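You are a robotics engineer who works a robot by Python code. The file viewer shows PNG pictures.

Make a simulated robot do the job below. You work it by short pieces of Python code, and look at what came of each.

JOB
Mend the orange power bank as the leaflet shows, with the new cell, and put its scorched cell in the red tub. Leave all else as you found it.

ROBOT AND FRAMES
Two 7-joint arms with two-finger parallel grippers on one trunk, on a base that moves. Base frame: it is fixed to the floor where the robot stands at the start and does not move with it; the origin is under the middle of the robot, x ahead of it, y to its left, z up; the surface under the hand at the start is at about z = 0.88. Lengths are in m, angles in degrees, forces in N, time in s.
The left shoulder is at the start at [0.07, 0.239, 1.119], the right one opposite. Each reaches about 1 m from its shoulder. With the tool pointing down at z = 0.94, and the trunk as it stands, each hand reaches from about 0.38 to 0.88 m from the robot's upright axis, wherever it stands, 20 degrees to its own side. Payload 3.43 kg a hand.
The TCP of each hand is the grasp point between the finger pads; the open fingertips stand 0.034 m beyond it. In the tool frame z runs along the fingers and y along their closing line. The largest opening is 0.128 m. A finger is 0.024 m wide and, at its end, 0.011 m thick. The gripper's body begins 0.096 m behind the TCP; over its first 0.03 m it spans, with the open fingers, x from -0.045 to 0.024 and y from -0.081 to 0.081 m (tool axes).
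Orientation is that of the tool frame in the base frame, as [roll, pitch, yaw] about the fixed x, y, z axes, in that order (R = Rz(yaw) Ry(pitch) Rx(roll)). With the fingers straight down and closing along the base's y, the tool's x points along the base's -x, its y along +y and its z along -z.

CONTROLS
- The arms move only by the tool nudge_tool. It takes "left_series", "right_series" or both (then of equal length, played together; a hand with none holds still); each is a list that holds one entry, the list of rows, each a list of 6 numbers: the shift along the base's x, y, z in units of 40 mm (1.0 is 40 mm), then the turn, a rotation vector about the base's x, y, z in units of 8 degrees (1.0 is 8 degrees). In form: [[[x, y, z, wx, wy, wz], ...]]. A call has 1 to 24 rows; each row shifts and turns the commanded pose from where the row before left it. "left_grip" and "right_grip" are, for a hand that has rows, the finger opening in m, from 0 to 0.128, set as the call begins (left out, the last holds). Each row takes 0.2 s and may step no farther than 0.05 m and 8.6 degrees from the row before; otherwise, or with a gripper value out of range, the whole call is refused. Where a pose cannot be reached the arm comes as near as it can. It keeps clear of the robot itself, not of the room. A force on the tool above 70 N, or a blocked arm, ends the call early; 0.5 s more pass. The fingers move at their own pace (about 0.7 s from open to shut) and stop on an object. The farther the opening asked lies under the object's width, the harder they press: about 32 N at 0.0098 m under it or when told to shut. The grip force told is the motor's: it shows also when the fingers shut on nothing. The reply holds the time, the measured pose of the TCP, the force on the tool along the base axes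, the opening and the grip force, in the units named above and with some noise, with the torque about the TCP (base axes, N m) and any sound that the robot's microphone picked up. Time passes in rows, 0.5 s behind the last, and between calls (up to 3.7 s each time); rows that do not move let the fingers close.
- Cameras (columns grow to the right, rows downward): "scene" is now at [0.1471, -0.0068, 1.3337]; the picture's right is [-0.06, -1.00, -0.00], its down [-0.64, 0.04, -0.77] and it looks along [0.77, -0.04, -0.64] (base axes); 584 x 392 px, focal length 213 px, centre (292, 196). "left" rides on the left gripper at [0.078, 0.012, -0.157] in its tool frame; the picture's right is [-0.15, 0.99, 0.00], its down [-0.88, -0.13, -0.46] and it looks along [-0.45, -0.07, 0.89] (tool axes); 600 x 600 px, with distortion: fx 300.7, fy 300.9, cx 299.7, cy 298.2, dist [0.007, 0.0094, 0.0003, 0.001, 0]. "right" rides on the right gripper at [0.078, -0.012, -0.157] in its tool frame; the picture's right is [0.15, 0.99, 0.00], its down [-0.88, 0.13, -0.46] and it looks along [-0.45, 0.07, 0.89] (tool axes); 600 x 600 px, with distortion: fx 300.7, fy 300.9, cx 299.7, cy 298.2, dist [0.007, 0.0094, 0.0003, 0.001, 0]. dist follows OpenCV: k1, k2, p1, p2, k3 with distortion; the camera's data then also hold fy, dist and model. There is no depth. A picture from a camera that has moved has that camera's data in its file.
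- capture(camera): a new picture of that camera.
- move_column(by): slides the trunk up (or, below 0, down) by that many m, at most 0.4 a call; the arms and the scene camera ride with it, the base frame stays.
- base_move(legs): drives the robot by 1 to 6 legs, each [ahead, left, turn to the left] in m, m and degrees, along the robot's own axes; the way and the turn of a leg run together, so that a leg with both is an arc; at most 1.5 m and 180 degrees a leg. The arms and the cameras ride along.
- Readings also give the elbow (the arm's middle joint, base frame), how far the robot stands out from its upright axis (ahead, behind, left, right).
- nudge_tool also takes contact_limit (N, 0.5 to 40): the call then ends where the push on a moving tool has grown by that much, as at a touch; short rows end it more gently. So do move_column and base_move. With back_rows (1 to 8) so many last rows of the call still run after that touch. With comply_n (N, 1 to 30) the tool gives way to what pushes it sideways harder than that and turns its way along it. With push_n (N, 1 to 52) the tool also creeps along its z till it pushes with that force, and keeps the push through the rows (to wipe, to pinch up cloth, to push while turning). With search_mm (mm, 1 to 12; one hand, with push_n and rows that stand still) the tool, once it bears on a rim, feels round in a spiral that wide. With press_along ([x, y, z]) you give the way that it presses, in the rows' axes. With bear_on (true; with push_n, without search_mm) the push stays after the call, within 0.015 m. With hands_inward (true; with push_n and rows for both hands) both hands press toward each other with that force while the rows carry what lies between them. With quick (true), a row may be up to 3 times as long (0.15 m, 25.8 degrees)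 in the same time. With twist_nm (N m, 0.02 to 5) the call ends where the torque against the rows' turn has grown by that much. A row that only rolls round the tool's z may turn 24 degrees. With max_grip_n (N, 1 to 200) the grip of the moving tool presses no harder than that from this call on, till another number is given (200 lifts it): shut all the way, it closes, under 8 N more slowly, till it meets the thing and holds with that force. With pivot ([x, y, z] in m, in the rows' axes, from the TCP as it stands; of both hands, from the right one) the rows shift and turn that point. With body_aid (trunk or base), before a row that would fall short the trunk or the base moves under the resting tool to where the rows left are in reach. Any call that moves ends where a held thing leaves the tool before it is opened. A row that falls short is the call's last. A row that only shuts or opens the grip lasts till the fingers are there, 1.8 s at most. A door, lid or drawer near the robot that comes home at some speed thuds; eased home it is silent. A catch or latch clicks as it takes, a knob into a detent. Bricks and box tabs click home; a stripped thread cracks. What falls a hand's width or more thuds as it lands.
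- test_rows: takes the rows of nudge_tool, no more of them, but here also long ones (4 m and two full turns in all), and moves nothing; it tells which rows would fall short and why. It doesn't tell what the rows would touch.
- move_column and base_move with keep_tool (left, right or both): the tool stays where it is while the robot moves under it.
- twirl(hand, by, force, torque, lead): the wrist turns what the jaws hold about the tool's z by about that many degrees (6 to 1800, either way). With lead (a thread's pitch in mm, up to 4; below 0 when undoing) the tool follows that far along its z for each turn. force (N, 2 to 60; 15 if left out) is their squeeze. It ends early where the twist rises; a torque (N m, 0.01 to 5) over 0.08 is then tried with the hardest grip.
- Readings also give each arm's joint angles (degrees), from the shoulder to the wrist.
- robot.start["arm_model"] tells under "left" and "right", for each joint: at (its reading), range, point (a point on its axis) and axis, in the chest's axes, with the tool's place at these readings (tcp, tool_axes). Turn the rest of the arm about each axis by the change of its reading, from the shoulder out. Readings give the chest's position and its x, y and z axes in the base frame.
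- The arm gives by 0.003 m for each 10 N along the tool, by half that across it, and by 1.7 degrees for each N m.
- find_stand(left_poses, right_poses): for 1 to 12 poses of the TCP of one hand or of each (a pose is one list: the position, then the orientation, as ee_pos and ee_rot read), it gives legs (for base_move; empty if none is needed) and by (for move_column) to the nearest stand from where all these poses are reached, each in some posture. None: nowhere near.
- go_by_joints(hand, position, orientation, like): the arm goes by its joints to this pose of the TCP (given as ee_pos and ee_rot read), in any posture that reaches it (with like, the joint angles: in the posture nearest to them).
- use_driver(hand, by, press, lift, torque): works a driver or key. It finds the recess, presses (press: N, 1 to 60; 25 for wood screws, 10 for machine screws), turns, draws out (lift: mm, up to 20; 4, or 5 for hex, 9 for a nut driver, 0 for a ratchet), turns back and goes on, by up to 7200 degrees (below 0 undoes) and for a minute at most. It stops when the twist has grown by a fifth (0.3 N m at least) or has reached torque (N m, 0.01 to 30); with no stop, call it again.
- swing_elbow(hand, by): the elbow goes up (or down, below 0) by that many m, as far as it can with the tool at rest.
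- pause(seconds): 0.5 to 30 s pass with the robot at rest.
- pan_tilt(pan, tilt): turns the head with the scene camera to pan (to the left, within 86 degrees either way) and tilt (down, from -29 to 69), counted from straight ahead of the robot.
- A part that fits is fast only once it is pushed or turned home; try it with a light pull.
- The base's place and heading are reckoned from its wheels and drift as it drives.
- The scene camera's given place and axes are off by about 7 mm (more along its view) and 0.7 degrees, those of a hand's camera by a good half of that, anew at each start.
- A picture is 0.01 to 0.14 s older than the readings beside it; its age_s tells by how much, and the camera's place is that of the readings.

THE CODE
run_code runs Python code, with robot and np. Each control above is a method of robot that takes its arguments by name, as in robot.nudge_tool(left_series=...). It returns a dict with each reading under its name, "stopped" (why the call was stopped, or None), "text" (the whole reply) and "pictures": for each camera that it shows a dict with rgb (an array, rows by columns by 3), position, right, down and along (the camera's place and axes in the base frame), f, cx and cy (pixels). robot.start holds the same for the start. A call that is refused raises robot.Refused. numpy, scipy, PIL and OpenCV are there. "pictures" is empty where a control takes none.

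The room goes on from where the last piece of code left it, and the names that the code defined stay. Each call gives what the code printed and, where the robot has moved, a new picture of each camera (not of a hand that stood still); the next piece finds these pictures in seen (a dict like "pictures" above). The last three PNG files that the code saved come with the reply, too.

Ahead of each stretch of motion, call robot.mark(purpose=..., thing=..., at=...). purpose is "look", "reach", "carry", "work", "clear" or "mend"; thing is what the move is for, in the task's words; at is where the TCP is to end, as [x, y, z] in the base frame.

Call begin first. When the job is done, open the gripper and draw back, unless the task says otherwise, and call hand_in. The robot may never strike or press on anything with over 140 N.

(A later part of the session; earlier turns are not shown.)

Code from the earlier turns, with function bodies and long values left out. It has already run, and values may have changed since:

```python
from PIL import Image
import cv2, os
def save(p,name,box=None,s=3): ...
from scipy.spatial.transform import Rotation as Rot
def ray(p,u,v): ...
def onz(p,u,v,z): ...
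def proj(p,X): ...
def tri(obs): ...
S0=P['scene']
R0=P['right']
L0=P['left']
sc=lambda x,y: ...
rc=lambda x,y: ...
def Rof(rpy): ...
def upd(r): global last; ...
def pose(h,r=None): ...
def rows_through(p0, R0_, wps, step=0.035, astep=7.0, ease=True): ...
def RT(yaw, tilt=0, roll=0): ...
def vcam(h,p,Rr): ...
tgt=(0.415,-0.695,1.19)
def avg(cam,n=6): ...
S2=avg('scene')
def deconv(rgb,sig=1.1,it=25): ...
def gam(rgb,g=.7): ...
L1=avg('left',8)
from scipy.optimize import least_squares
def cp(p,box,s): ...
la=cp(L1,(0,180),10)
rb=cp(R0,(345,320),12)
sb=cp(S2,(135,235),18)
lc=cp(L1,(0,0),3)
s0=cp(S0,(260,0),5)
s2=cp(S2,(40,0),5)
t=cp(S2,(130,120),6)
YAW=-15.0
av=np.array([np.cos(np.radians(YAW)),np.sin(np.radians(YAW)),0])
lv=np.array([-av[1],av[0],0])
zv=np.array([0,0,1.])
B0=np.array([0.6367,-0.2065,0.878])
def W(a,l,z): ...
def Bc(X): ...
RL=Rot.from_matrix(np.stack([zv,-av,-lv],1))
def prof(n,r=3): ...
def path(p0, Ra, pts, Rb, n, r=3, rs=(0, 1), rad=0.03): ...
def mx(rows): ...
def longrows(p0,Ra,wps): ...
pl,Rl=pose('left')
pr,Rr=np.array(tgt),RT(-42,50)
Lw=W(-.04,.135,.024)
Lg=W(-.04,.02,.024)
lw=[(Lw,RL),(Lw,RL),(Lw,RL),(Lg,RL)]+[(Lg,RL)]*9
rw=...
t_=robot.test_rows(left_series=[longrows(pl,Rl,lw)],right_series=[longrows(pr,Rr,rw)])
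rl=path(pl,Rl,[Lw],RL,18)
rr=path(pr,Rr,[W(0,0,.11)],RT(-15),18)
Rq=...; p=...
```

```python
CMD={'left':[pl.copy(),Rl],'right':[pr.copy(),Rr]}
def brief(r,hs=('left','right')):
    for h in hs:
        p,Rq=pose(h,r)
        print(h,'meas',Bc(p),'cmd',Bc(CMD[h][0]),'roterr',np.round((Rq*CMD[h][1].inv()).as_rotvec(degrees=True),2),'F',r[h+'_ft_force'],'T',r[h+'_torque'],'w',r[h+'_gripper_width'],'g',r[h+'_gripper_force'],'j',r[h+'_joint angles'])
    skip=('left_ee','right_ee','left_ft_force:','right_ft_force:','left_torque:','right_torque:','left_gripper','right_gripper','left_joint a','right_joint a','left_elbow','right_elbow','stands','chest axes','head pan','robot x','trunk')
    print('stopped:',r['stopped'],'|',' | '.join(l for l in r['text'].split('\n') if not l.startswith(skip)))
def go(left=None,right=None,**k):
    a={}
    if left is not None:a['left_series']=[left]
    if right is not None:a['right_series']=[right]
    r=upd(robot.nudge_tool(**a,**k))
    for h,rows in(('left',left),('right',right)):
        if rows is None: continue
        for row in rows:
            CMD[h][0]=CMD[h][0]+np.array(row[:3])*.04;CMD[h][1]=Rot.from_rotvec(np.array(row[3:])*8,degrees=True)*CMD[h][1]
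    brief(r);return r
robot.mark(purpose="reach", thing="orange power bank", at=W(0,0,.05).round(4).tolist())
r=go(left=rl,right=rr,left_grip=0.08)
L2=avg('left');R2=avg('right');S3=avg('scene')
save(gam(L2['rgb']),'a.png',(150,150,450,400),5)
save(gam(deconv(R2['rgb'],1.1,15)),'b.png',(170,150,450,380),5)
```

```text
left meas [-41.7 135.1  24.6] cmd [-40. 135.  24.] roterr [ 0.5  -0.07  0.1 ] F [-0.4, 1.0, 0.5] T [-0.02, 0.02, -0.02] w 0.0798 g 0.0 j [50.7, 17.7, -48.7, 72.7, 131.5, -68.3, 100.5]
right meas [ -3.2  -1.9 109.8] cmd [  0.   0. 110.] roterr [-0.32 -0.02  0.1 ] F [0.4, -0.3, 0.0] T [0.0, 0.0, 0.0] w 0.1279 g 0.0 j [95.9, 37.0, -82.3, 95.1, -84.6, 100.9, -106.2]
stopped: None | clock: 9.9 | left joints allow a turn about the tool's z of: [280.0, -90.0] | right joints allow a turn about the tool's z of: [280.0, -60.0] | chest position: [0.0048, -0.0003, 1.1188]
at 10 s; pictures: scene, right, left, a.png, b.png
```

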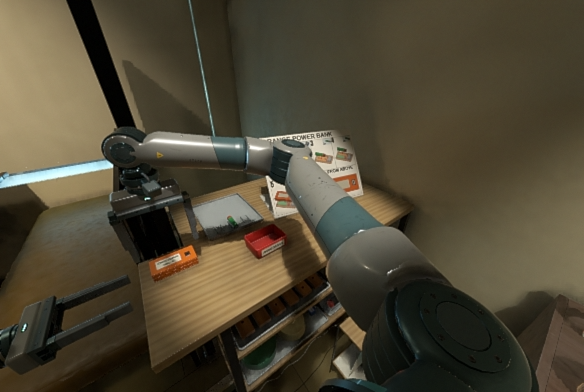

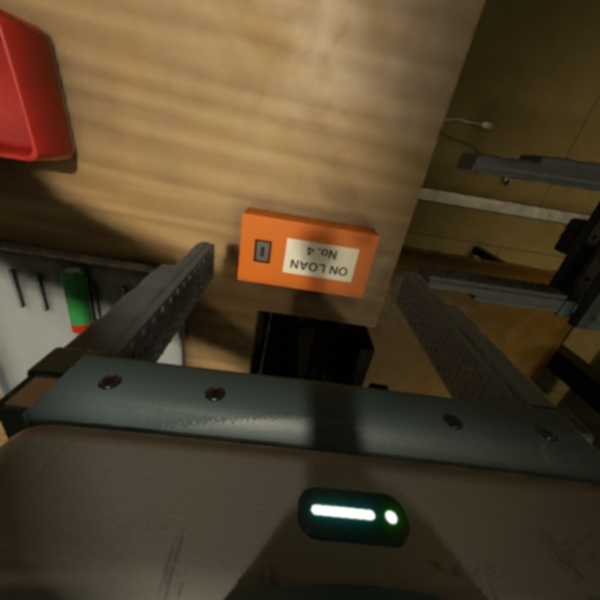

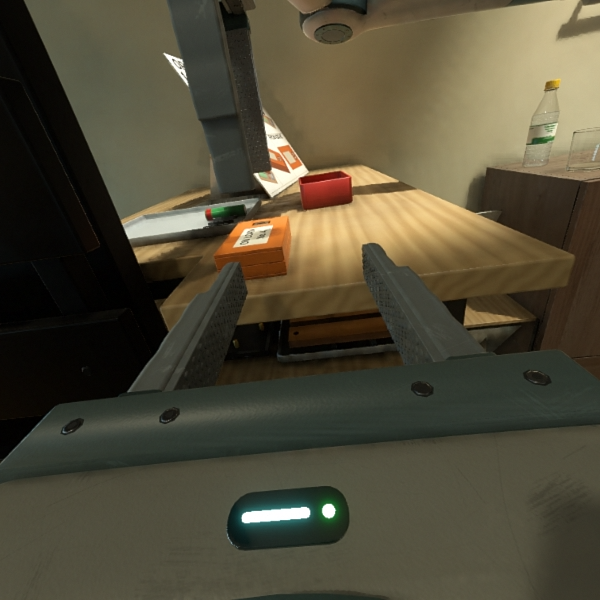

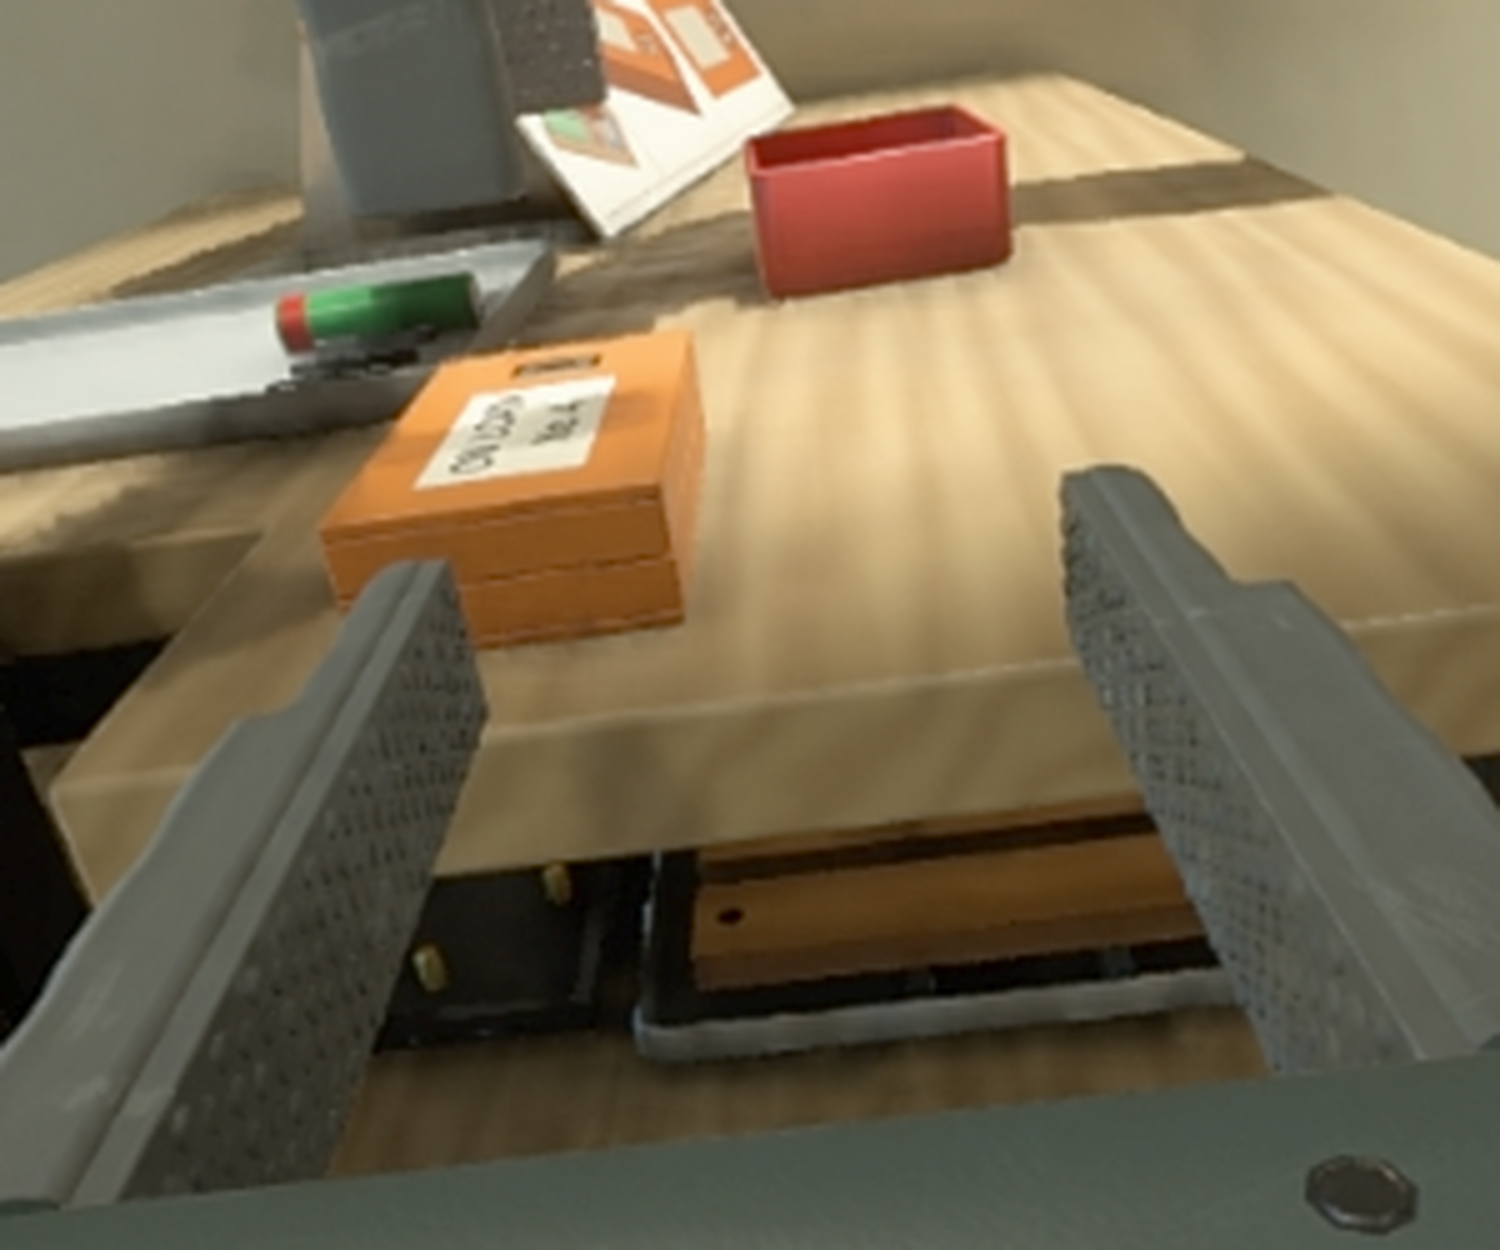

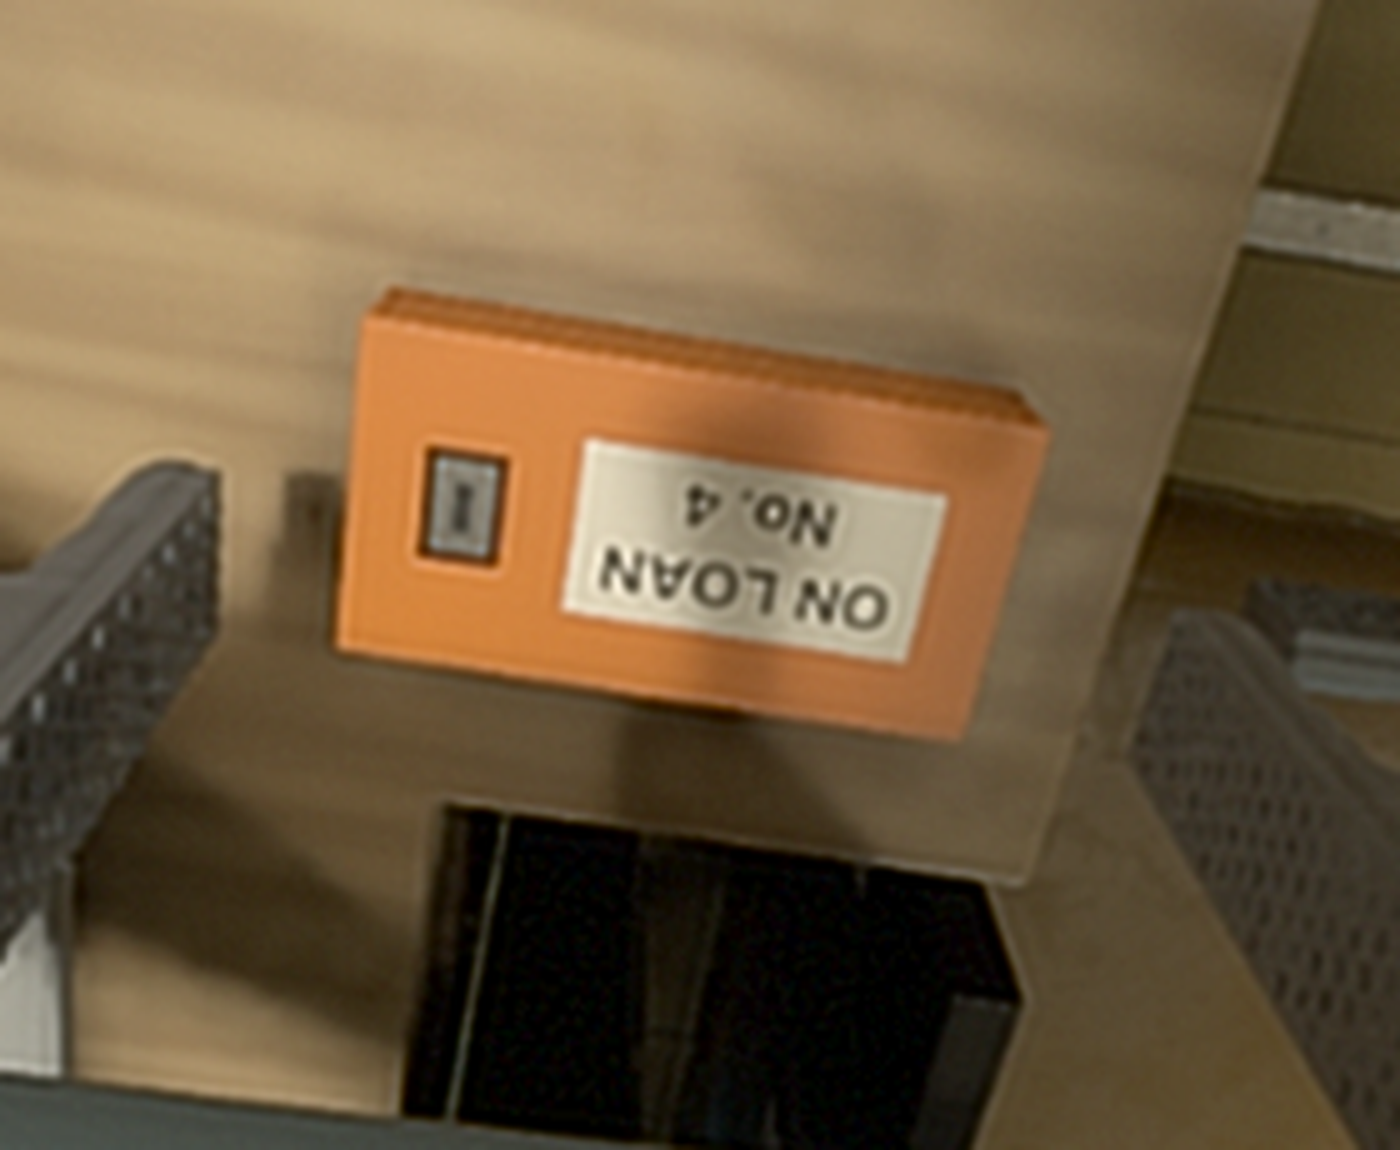

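```python
for h,c in(('left',L2),('right',R2)):
    p,Rq=pose(h);print(h,Rq.inv().apply(c['position']-p),Rq.inv().apply(c['right']),Rq.inv().apply(c['along']))
c_=robot.capture(camera='left');print(c_.keys(),[robot.capture(camera='left')['pictures']['left']['position'] for i in range(3)])
print({k:v['position'] for k,v in r['pictures'].items()})
l2=cp(L2,(150,150),5);r2=cp(R2,(170,150),5)
for n,a,b in(('NL',l2(660,482),r2(1050,430)),('FL',l2(320,528),r2(962,743)),('NR',l2(690,330),r2(364,318)),('FR',l2(442,364),r2(335,650)),('botNL',l2(683,622),r2(1020,390)),('labNL',l2(585,464),r2(948,494)),('labFL',l2(414,488),r2(906,663))):
    X,er=tri([a,b]);print(n,Bc(X),np.round(er,4))
save(gam(L2['rgb'],.55),'a.png',(200,200,400,320),9)
save(gam(deconv(R2['rgb'],1.1,15),.5),'b.png',(180,225,440,325),7)
save(gam(L2['rgb'],.55),'c.png',(180,100,320,230),9)
```

```text
left [ 0.0776  0.0104 -0.1569] [-0.1471  0.9891  0.0006] [-0.4495 -0.0674  0.8907]
right [ 0.0779 -0.0118 -0.1561] [ 0.1468  0.9891 -0.0001] [-0.4509  0.0671  0.89  ]
dict_keys(['stopped', 'text', 'taken', 'pictures']) [array([0.6616, 0.0884, 0.9816]), array([0.6616, 0.0884, 0.9816]), array([0.6616, 0.0884, 0.9816])]
{}
NL [-26.8  57.5  32. ] [0.0001 0.0001]
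FL [29.4 57.2 32.3] [0.0003 0.0003]
NR [-27.9 -50.5  32.6] [0.0003 0.0003]
FR [ 28.7 -51.8  32.8] [0.001 0.001]
botNL [-26.7  57.9   7.6] [0.0004 0.0004]
labNL [-13.8  44.   32.7] [0.0007 0.0007]
labFL [16.  44.1 32.8] [0.0005 0.0005]
at 10 s; pictures: a.png, b.png, c.png
```

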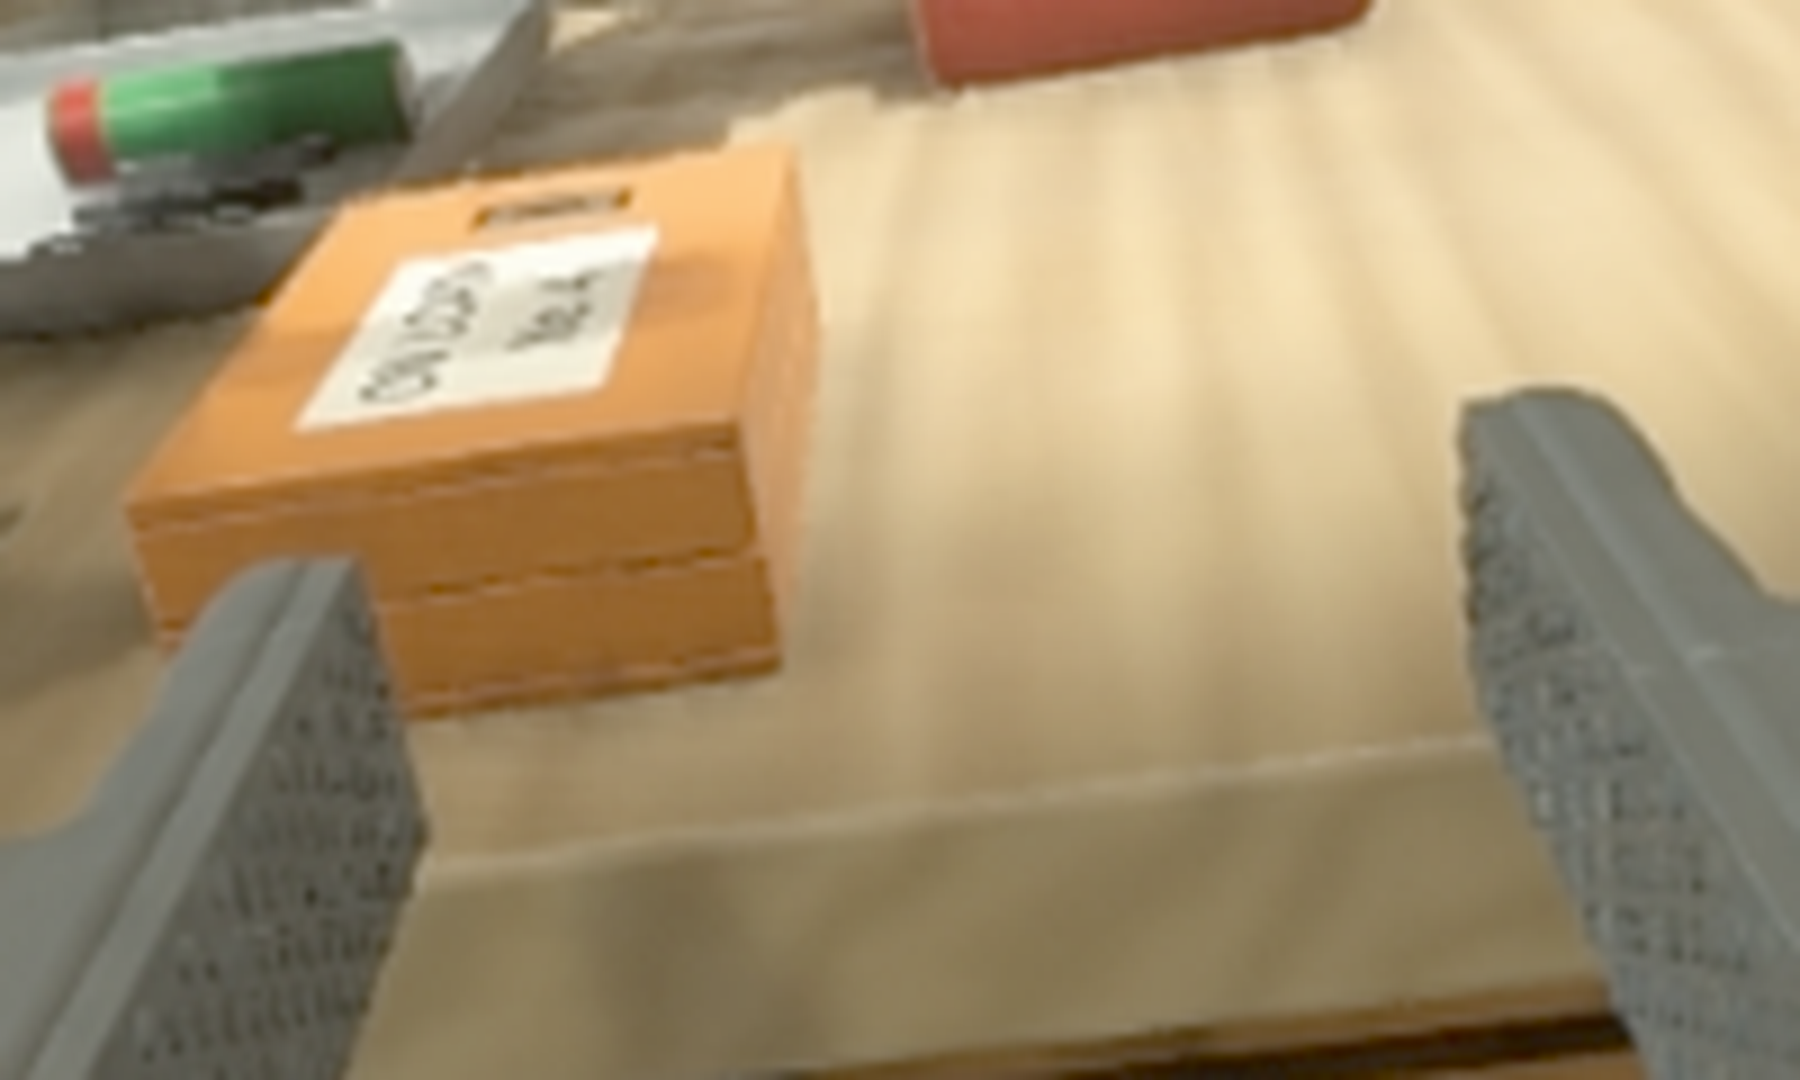

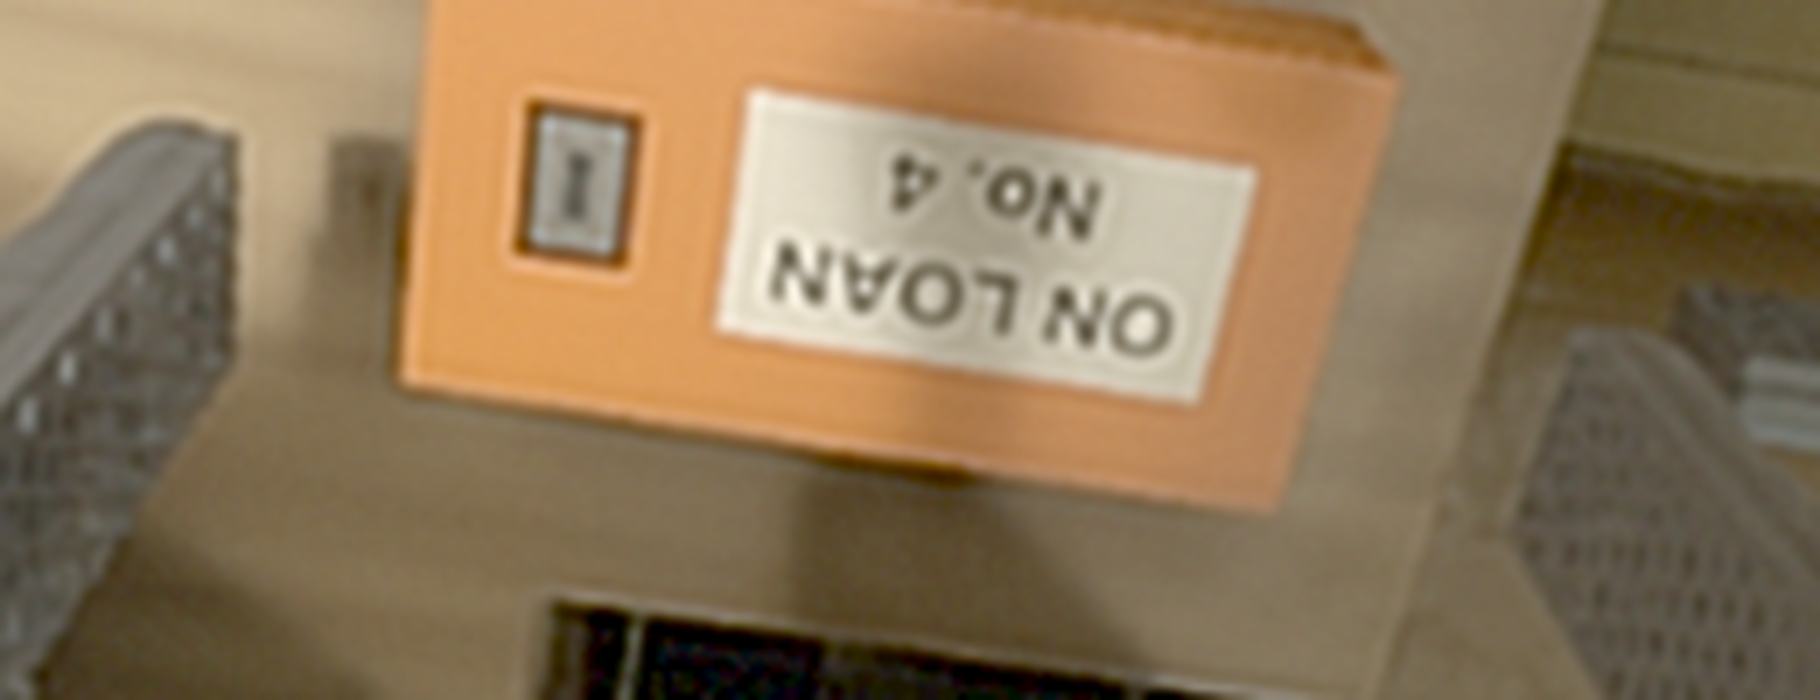

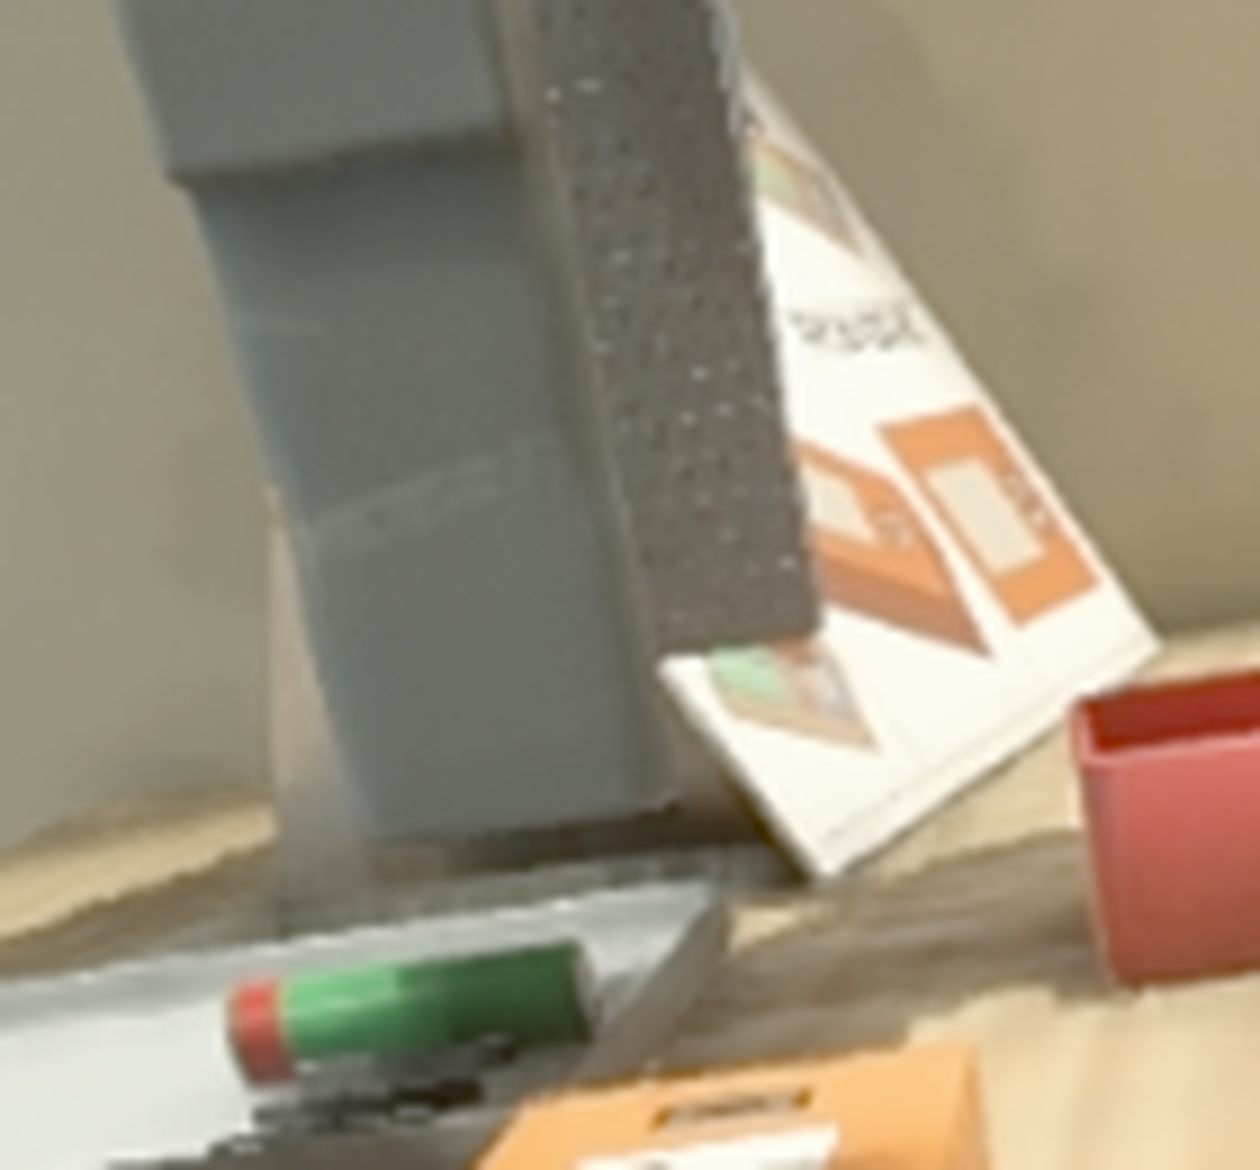

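```python
NOM={}
for h,sg in(('right',1),('left',-1)):
    al=np.array([-0.4507,0.0671*sg,0.8901]);al/=np.linalg.norm(al);ri=np.array([0.1471*sg,0.9891,0]);ri-=al*(al@ri);ri/=np.linalg.norm(ri)
    NOM[h]=(np.array([0.078,-0.012*sg,-0.157]),np.stack([ri,np.cross(al,ri),al],1))
def toolof(c,h):
    M=np.stack([c['right'],c['down'],c['along']],1);Rt=Rot.from_matrix(M@NOM[h][1].T)
    return c['position']-Rt.apply(NOM[h][0]),Rt
def corr(c,h,e=None):
    e=ERR[h] if e is None else e
    p,Rt=toolof(c,h);M=(Rt*Rot.from_rotvec(e[3:],degrees=True)).as_matrix()@NOM[h][1]
    d=dict(c);d.update(position=p+Rt.apply(NOM[h][0]+e[:3]/1000),right=M[:,0],down=M[:,1],along=M[:,2]);return d
l2a=cp(L2,(200,200),9);r2a=cp(R2,(180,225),7);l2c=cp(L2,(180,100),9)
OB=[('left',la(498,305),'NL'),('left',la(650,892),'FL'),('left',la(694,255),'bNL'),('left',la(812,803),'bFL'),('left',la(379,437),'lNL'),('left',la(464,750),'lFL'),('left',la(740,845),'sFL'),('left',la(605,280),'sNL'),
('right',rb(452,265),'NR'),('right',rb(180,675),'FR'),('right',rb(400,142),'bNR'),('right',rb(145,525),'bFR'),('right',rb(1012,868),'lFL'),('right',rb(545,700),'lFR'),('right',rb(697,492),'lNR'),
('left',l2a(738,416),'NL'),('left',l2a(124,500),'FL'),('left',l2a(793,143),'NR'),('left',l2a(345,205),'FR'),('left',l2a(781,668),'bNL'),('left',l2a(762,551),'sNL'),('left',l2a(603,385),'lNL'),('left',l2a(295,431),'lFL'),('left',l2a(659,224),'lNR'),('left',l2a(402,260),'lFR'),
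('right',r2(1050,430),'NL'),('right',r2(962,743),'FL'),('right',r2(364,318),'NR'),('right',r2(335,651),'FR'),('right',r2(1020,390),'bNL'),('right',r2(390,286),'bNR'),('right',r2a(1258,168),'lNL'),('right',r2a(1198,405),'lFL'),('right',r2a(752,88),'lNR'),('right',r2a(716,332),'lFR')]
lc=cp(L1,(0,0),3)
FO=[('left',l2a(355,555),(.012,-.04,.034)),('left',l2a(432,835),(-.012,-.04,.034)),('left',l2a(1460,402),(.012,.04,.034)),('left',l2a(1476,705),(-.012,.04,.034)),('left',lc(615,800),(.012,-.064,.034)),('left',lc(645,890),(-.012,-.064,.034)),
('right',r2a(238,133),(.012,-.064,.034)),('right',r2a(238,370),(-.012,-.064,.034)),('right',r2a(1578,330),(.012,.064,.034)),('right',r2a(1510,530),(-.012,.064,.034))]
XO=[('left',l2c(822,632),'right',R2,(.012,-.064,.034)),('left',l2c(676,800),'right',R2,(.012,.064,.034))]
def bankpts(b):
    a0,l0,z0,yw,Wd,Ln,H,S,lw,l1,l2_=b;d={}
    for na,sa in(('N',-1),('F',1)):
        for nl,sl in(('L',1),('R',-1)):
            d[na+nl]=(sa*Wd/2,sl*Ln/2,H);d['b'+na+nl]=(sa*Wd/2,sl*Ln/2,0);d['s'+na+nl]=(sa*Wd/2,sl*Ln/2,S);d['l'+na+nl]=(sa*lw/2,l1 if sl>0 else l2_,H+.2)
    Rz=Rot.from_euler('z',yw,degrees=True)
    return {k:W(*((Rz.apply(v)+[a0,l0,z0])/1000)) for k,v in d.items()}
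def res(x):
    E={'left':x[:6],'right':x[6:12]};bp=bankpts(x[12:]);o=[]
    for h,(c,u,v),k in OB:o+=list((proj(corr(c,h,E[h]),bp[k])[0]-[u,v])/(.5 if c is L2 or c is R2 else .9))
    for h,(c,u,v),q in FO:
        p,Rt=toolof(c,h);o+=list((proj(corr(c,h,E[h]),p+Rt.apply(q))[0]-[u,v])/1.)
    for h,(c,u,v),h2,c2,q in XO:
        p,Rt=toolof(c2,h2);o+=list((proj(corr(c,h,E[h]),p+Rt.apply(q))[0]-[u,v])/1.)
    for h in E:o+=list(E[h][:3]/3)+list(E[h][3:]/.4)
    return np.array(o)
so=least_squares(res,np.r_[np.zeros(12),0,0,3,0,58,110,26,13,30,42,-18])
ERR={'left':so.x[:6],'right':so.x[6:12]};BK=so.x[12:]
print(ERR,BK);print(np.sqrt(np.diag(np.linalg.inv(so.jac.T@so.jac))));print(np.round(so.fun,1))
for h,c in(('left',L2),('right',R2)):
    p,Rt=toolof(c,h);print(h,Bc(p),(Rt*CMD[h][1].inv()).as_rotvec(degrees=True))
for h,c in(('left',L0),('right',R0)):print(toolof(c,h)[0])
```

```text
{'left': array([-1.9683, -0.9213,  1.452 ,  0.2503, -0.51  ,  0.059 ]), 'right': array([-1.5023, -6.0925,  1.3394, -0.1325, -0.1787, -0.3685])} [  4.1275  -1.5314   2.1461  -0.3026  57.3081 110.4654  25.1508  11.86
  30.4376  41.6453 -18.2568]
[0.7368 0.6245 0.7592 0.1415 0.1592 0.1145 0.7256 0.8439 0.9095 0.2315
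 0.1985 0.1116 0.283  0.403  0.4785 0.1558 0.2837 0.4411 0.4129 0.5438
 0.3111 0.3202 0.3169]
[-0.6  0.2 -0.   0.1 -1.   0.   0.3  0.2 -0.6 -0.1  0.2 -0.1 -0.  -0.
 -0.8 -0.2  1.   0.7  0.4 -0.3  0.4 -0.7 -0.  -0.5 -0.2 -0.5  0.1 -0.7
  0.4 -0.3 -0.3 -0.1  0.   0.4 -0.2 -1.2  1.3 -0.3  0.5  0.2 -0.   0.3
  0.8  0.6  0.2  0.2  0.6  0.6  0.2  1.   1.1  0.1 -0.1  0.5 -0.6 -0.2
  1.3  0.4 -0.3  0.3 -0.7  0.3  0.3  1.  -0.3  0.4 -0.3  0.7 -0.1  0.4
  0.2 -0.7 -0.1 -0.  -2.4 -0.9 -2.2 -0.9 -0.  -0.8 -0.1  0.5  0.2 -1.9
 -0.6 -1.9 -0.4 -1.9 -1.2  0.6  0.8  0.5  2.1 -0.1 -0.7 -0.3  0.5  0.6
 -1.3  0.1 -0.5 -2.   0.4 -0.3 -0.4 -0.9]
left [-40.  134.9  24.4] [ 0.4197 -0.0431  0.12  ]
right [ -3.1  -1.7 108.9] [-0.3124 -0.0341  0.0823]
[0.6807 0.0747 1.0297]
[ 0.4774 -0.3704  1.0501]
at 10 s; pictures: none, as the robot has not moved
```

```python
def snap(h,n=4): return corr2(avg(h,n),h)
def corr2(c,h):
    d=corr(c,h);d['tool']=toolof(c,h);d['raw']=c;return d
def now(h): return toolof(robot.capture(camera=h)['pictures'][h],h)
def sync(h):
    CMD[h]=list(now(h));return CMD[h]
def show(h,Rref):
    p,Rt=now(h);rv=(Rt*Rref.inv()).as_rotvec(degrees=True);print(h,'now',Bc(p),'rot(a,l,z)',np.round([rv@av,rv@lv,rv[2]],2))
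show('right',RT(-15));show('left',RL)
p,Rq=sync('right');G0=W(.0041,-.0015,.051);RG=RT(-15.3)
robot.mark(purpose="reach", thing="orange power bank's lid", at=G0.round(4).tolist())
r=go(right=path(p,Rq,[G0],RG,7),right_grip=0.124)
show('right',RG)
def overlay(c,pts,name,box,s,g=.65,dec=False,lines=()):
    im=c['rgb'] if not dec else deconv(c['rgb'],1.1,15)
    im=np.array(Image.fromarray(gam(im,g)).crop(box).resize(((box[2]-box[0])*s,(box[3]-box[1])*s),Image.LANCZOS))
    f=lambda X:tuple(int(round(t)) for t in (proj(c,X)[0]+.5-box[:2])*s)
    for X in pts:cv2.circle(im,f(X),3,(0,255,255),-1)
    for A_,B_ in lines:cv2.line(im,f(A_),f(B_),(0,255,255),1,cv2.LINE_AA)
    Image.fromarray(im).save(name)
def tips(tool,w): return [tool[0]+tool[1].apply((sx*.012,sy*w/2,.034)) for sx in(1,-1) for sy in(1,-1)]
L3=snap('left');R3=snap('right');bp=bankpts(BK)
overlay(L3,list(bp.values())+tips(R3['tool'],r['right_gripper_width']),'a.png',(190,190,330,300),10)
overlay(R3,list(bp.values()),'b.png',(170,190,450,350),5,dec=True)
```

```text
right now [ -3.1  -1.7 108.9] rot(a,l,z) [-0.29 -0.11  0.08]
left now [-40.  134.9  24.4] rot(a,l,z) [0.42 0.07 0.12]
left meas [-41.7 135.2  24.5] cmd [-40. 135.  24.] roterr [ 0.5  -0.06 -0.  ] F [0.7, 0.3, 0.0] T [-0.01, 0.0, 0.02] w 0.0798 g 0.0 j [50.7, 17.7, -48.7, 72.7, 131.5, -68.3, 100.5]
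right meas [ 3.6 -0.4 52.8] cmd [ 4.1 -1.5 51. ] roterr [-0.29  0.08 -0.  ] F [0.2, 0.0, 0.1] T [-0.02, 0.02, -0.01] w 0.1241 g 0.1 j [91.2, 37.1, -83.9, 95.0, -88.8, 96.9, -106.6]
stopped: None | clock: 12.4 | right joints allow a turn about the tool's z of: [280.0, -60.0] | chest position: [0.0048, -0.0003, 1.1188]
right now [ 4.5 -0.2 52.7] rot(a,l,z) [-0.31  0.03 -0.14]
at 12 s; pictures: scene, right, a.png, b.png
```

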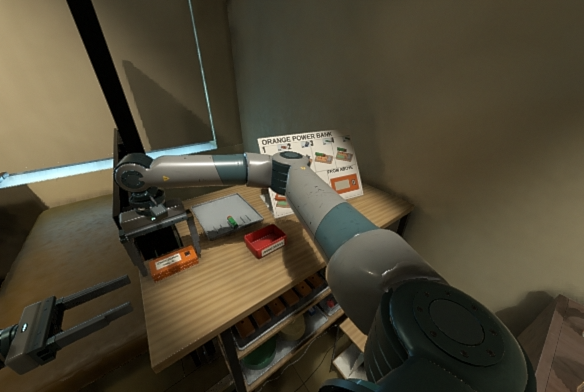

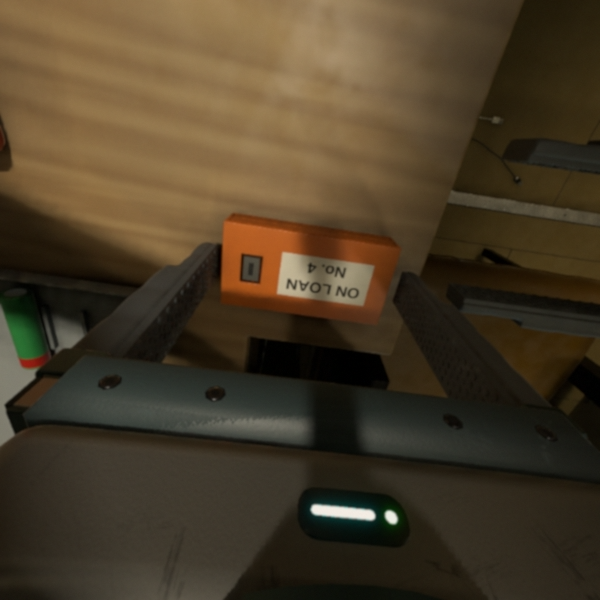

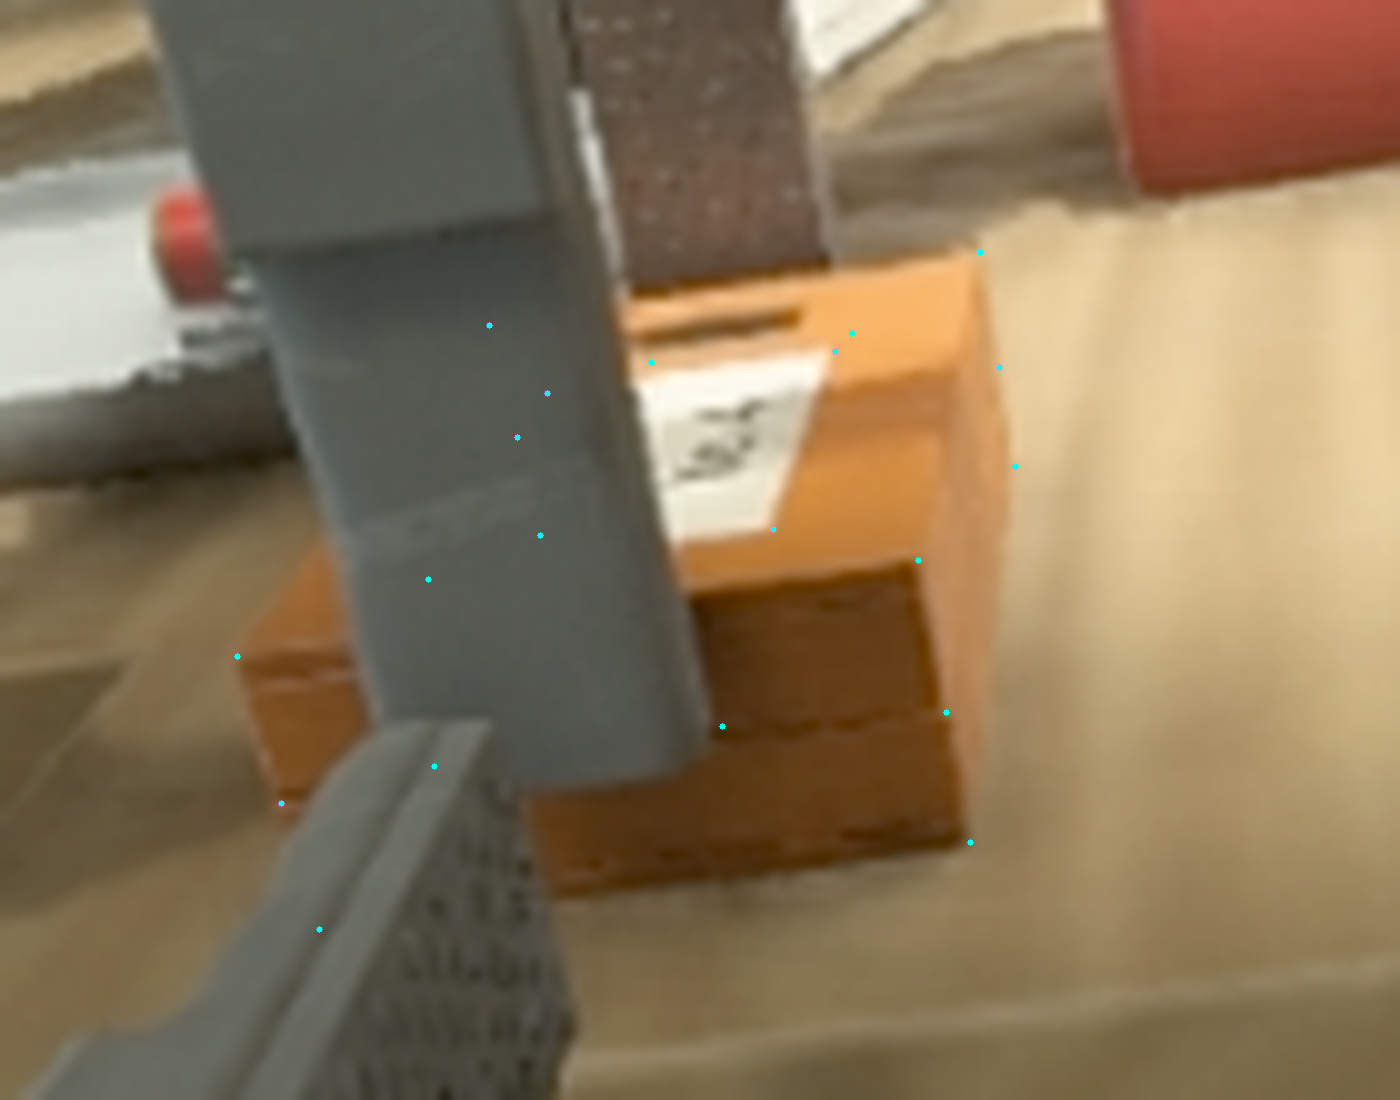

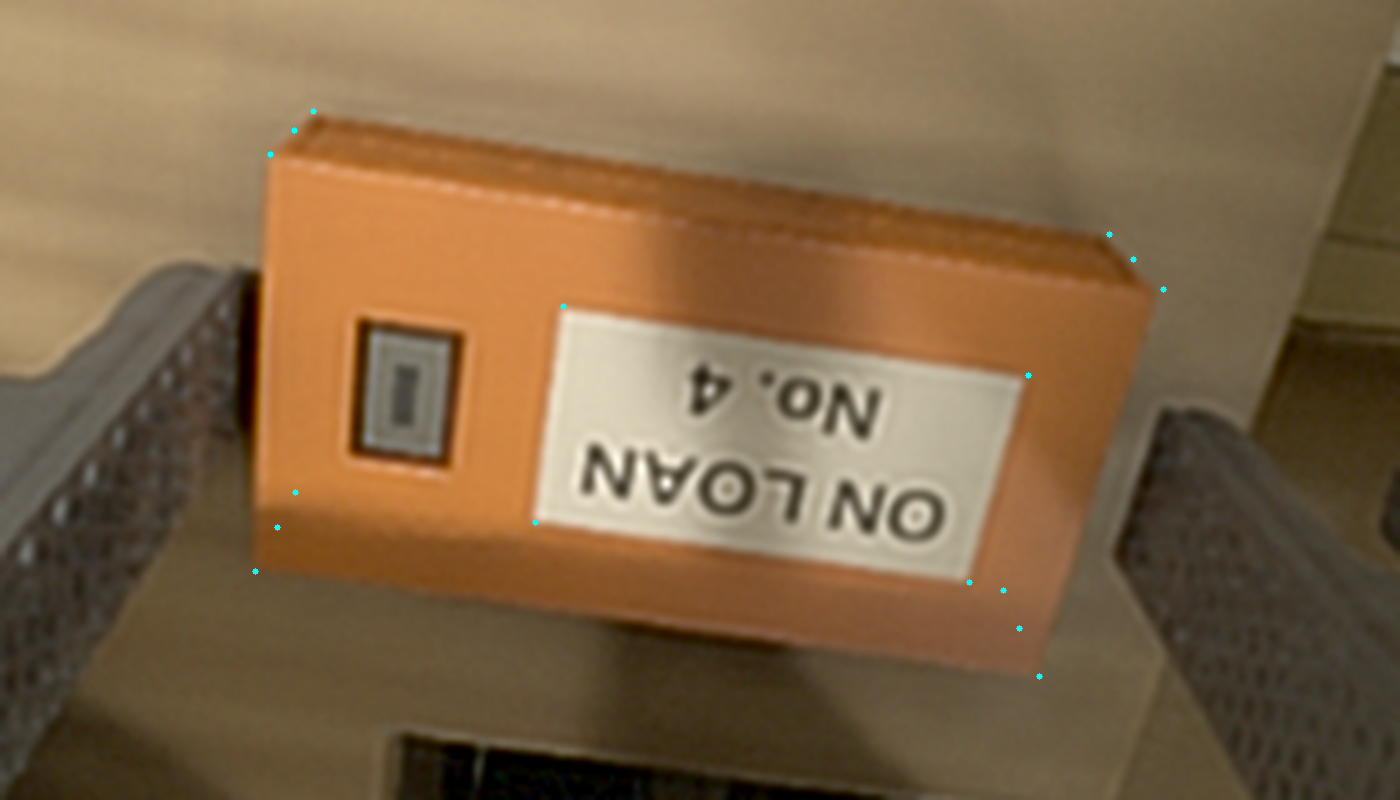

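```python
Z=[0.]*6
def row(a=0,l=0,z=0,ra=0,rl=0,rz=0):
    return [float(x) for x in(*((av*a+lv*l+zv*z)/40),*((av*ra+lv*rl+zv*rz)/8))]
r=go(right=[row(-.3,-1.2,-1.3,ra=.3),Z,Z,Z],right_grip=0.0)
show('right',RG);T_lid0=now('right')
robot.mark(purpose="carry", thing="orange power bank", at=W(-.04,0,.076).round(4).tolist())
r=go(right=[row(z=3),row(z=4),row(z=4)],contact_limit=8)
show('right',RG)
L4=snap('left');R4=snap('right')
def carry(pts,T0,T1): return {k:T1[0]+(T1[1]*T0[1].inv()).apply(v-T0[0]) for k,v in pts.items()}
b4=carry(bp,T_lid0,R4['tool'])
overlay(L4,list(b4.values())+tips(R4['tool'],r['right_gripper_width']),'a.png',(190,180,330,300),10)
```

```text
left meas [-41.9 135.3  24.6] cmd [-40. 135.  24.] roterr [ 0.59 -0.08  0.1 ] F [0.9, 0.6, 0.1] T [-0.02, 0.03, 0.02] w 0.0798 g 0.1 j [50.7, 17.7, -48.7, 72.6, 131.5, -68.3, 100.5]
right meas [ 3.8 -1.3 53.7] cmd [ 3.8 -2.7 49.7] roterr [-0.43  0.32 -0.1 ] F [-0.5, 0.3, 2.5] T [-0.11, 0.05, -0.02] w 0.1111 g 32.8 j [91.1, 37.3, -83.8, 95.0, -88.7, 96.7, -106.8]
stopped: None | clock: 13.2 | left_mean force: [-0.34, 0.17, -0.06] | right_mean force: [-0.25, 0.3, 2.23] | right joints allow a turn about the tool's z of: [280.0, -60.0] | chest position: [0.0045, -0.0002, 1.1188]
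right now [ 5.  -0.5 53.7] rot(a,l,z) [-0.03 -0.01 -0.02]
left meas [-41.5 136.   24.3] cmd [-40. 135.  24.] roterr [ 0.5  -0.05  0.2 ] F [-0.2, -0.3, -0.2] T [0.0, -0.04, 0.02] w 0.0798 g 0.2 j [50.7, 17.8, -48.7, 72.6, 131.6, -68.4, 100.5]
right meas [ 4.9 -1.8 62.6] cmd [ 3.8 -2.7 60.7] roterr [-0.04  0.22 -0.2 ] F [-0.5, -0.6, 0.2] T [0.0, -0.01, 0.02] w 0.032 g 0.7 j [91.8, 37.3, -83.3, 94.7, -88.0, 97.4, -107.0]
stopped: stopped in row 3 (right hand): the held thing left the tool; the commanded pose is now the measured one | clock: 14.7 | right joints allow a turn about the tool's z of: [280.0, -60.0] | chest position: [0.0048, -0.0003, 1.1188] | stopped in row 3 (right hand): the held thing left the tool; the commanded pose is now the measured one
right now [ 5.6 -0.3 62.9] rot(a,l,z) [ 0.35  0.16 -0.09]
at 15 s; pictures: scene, right, a.png
```

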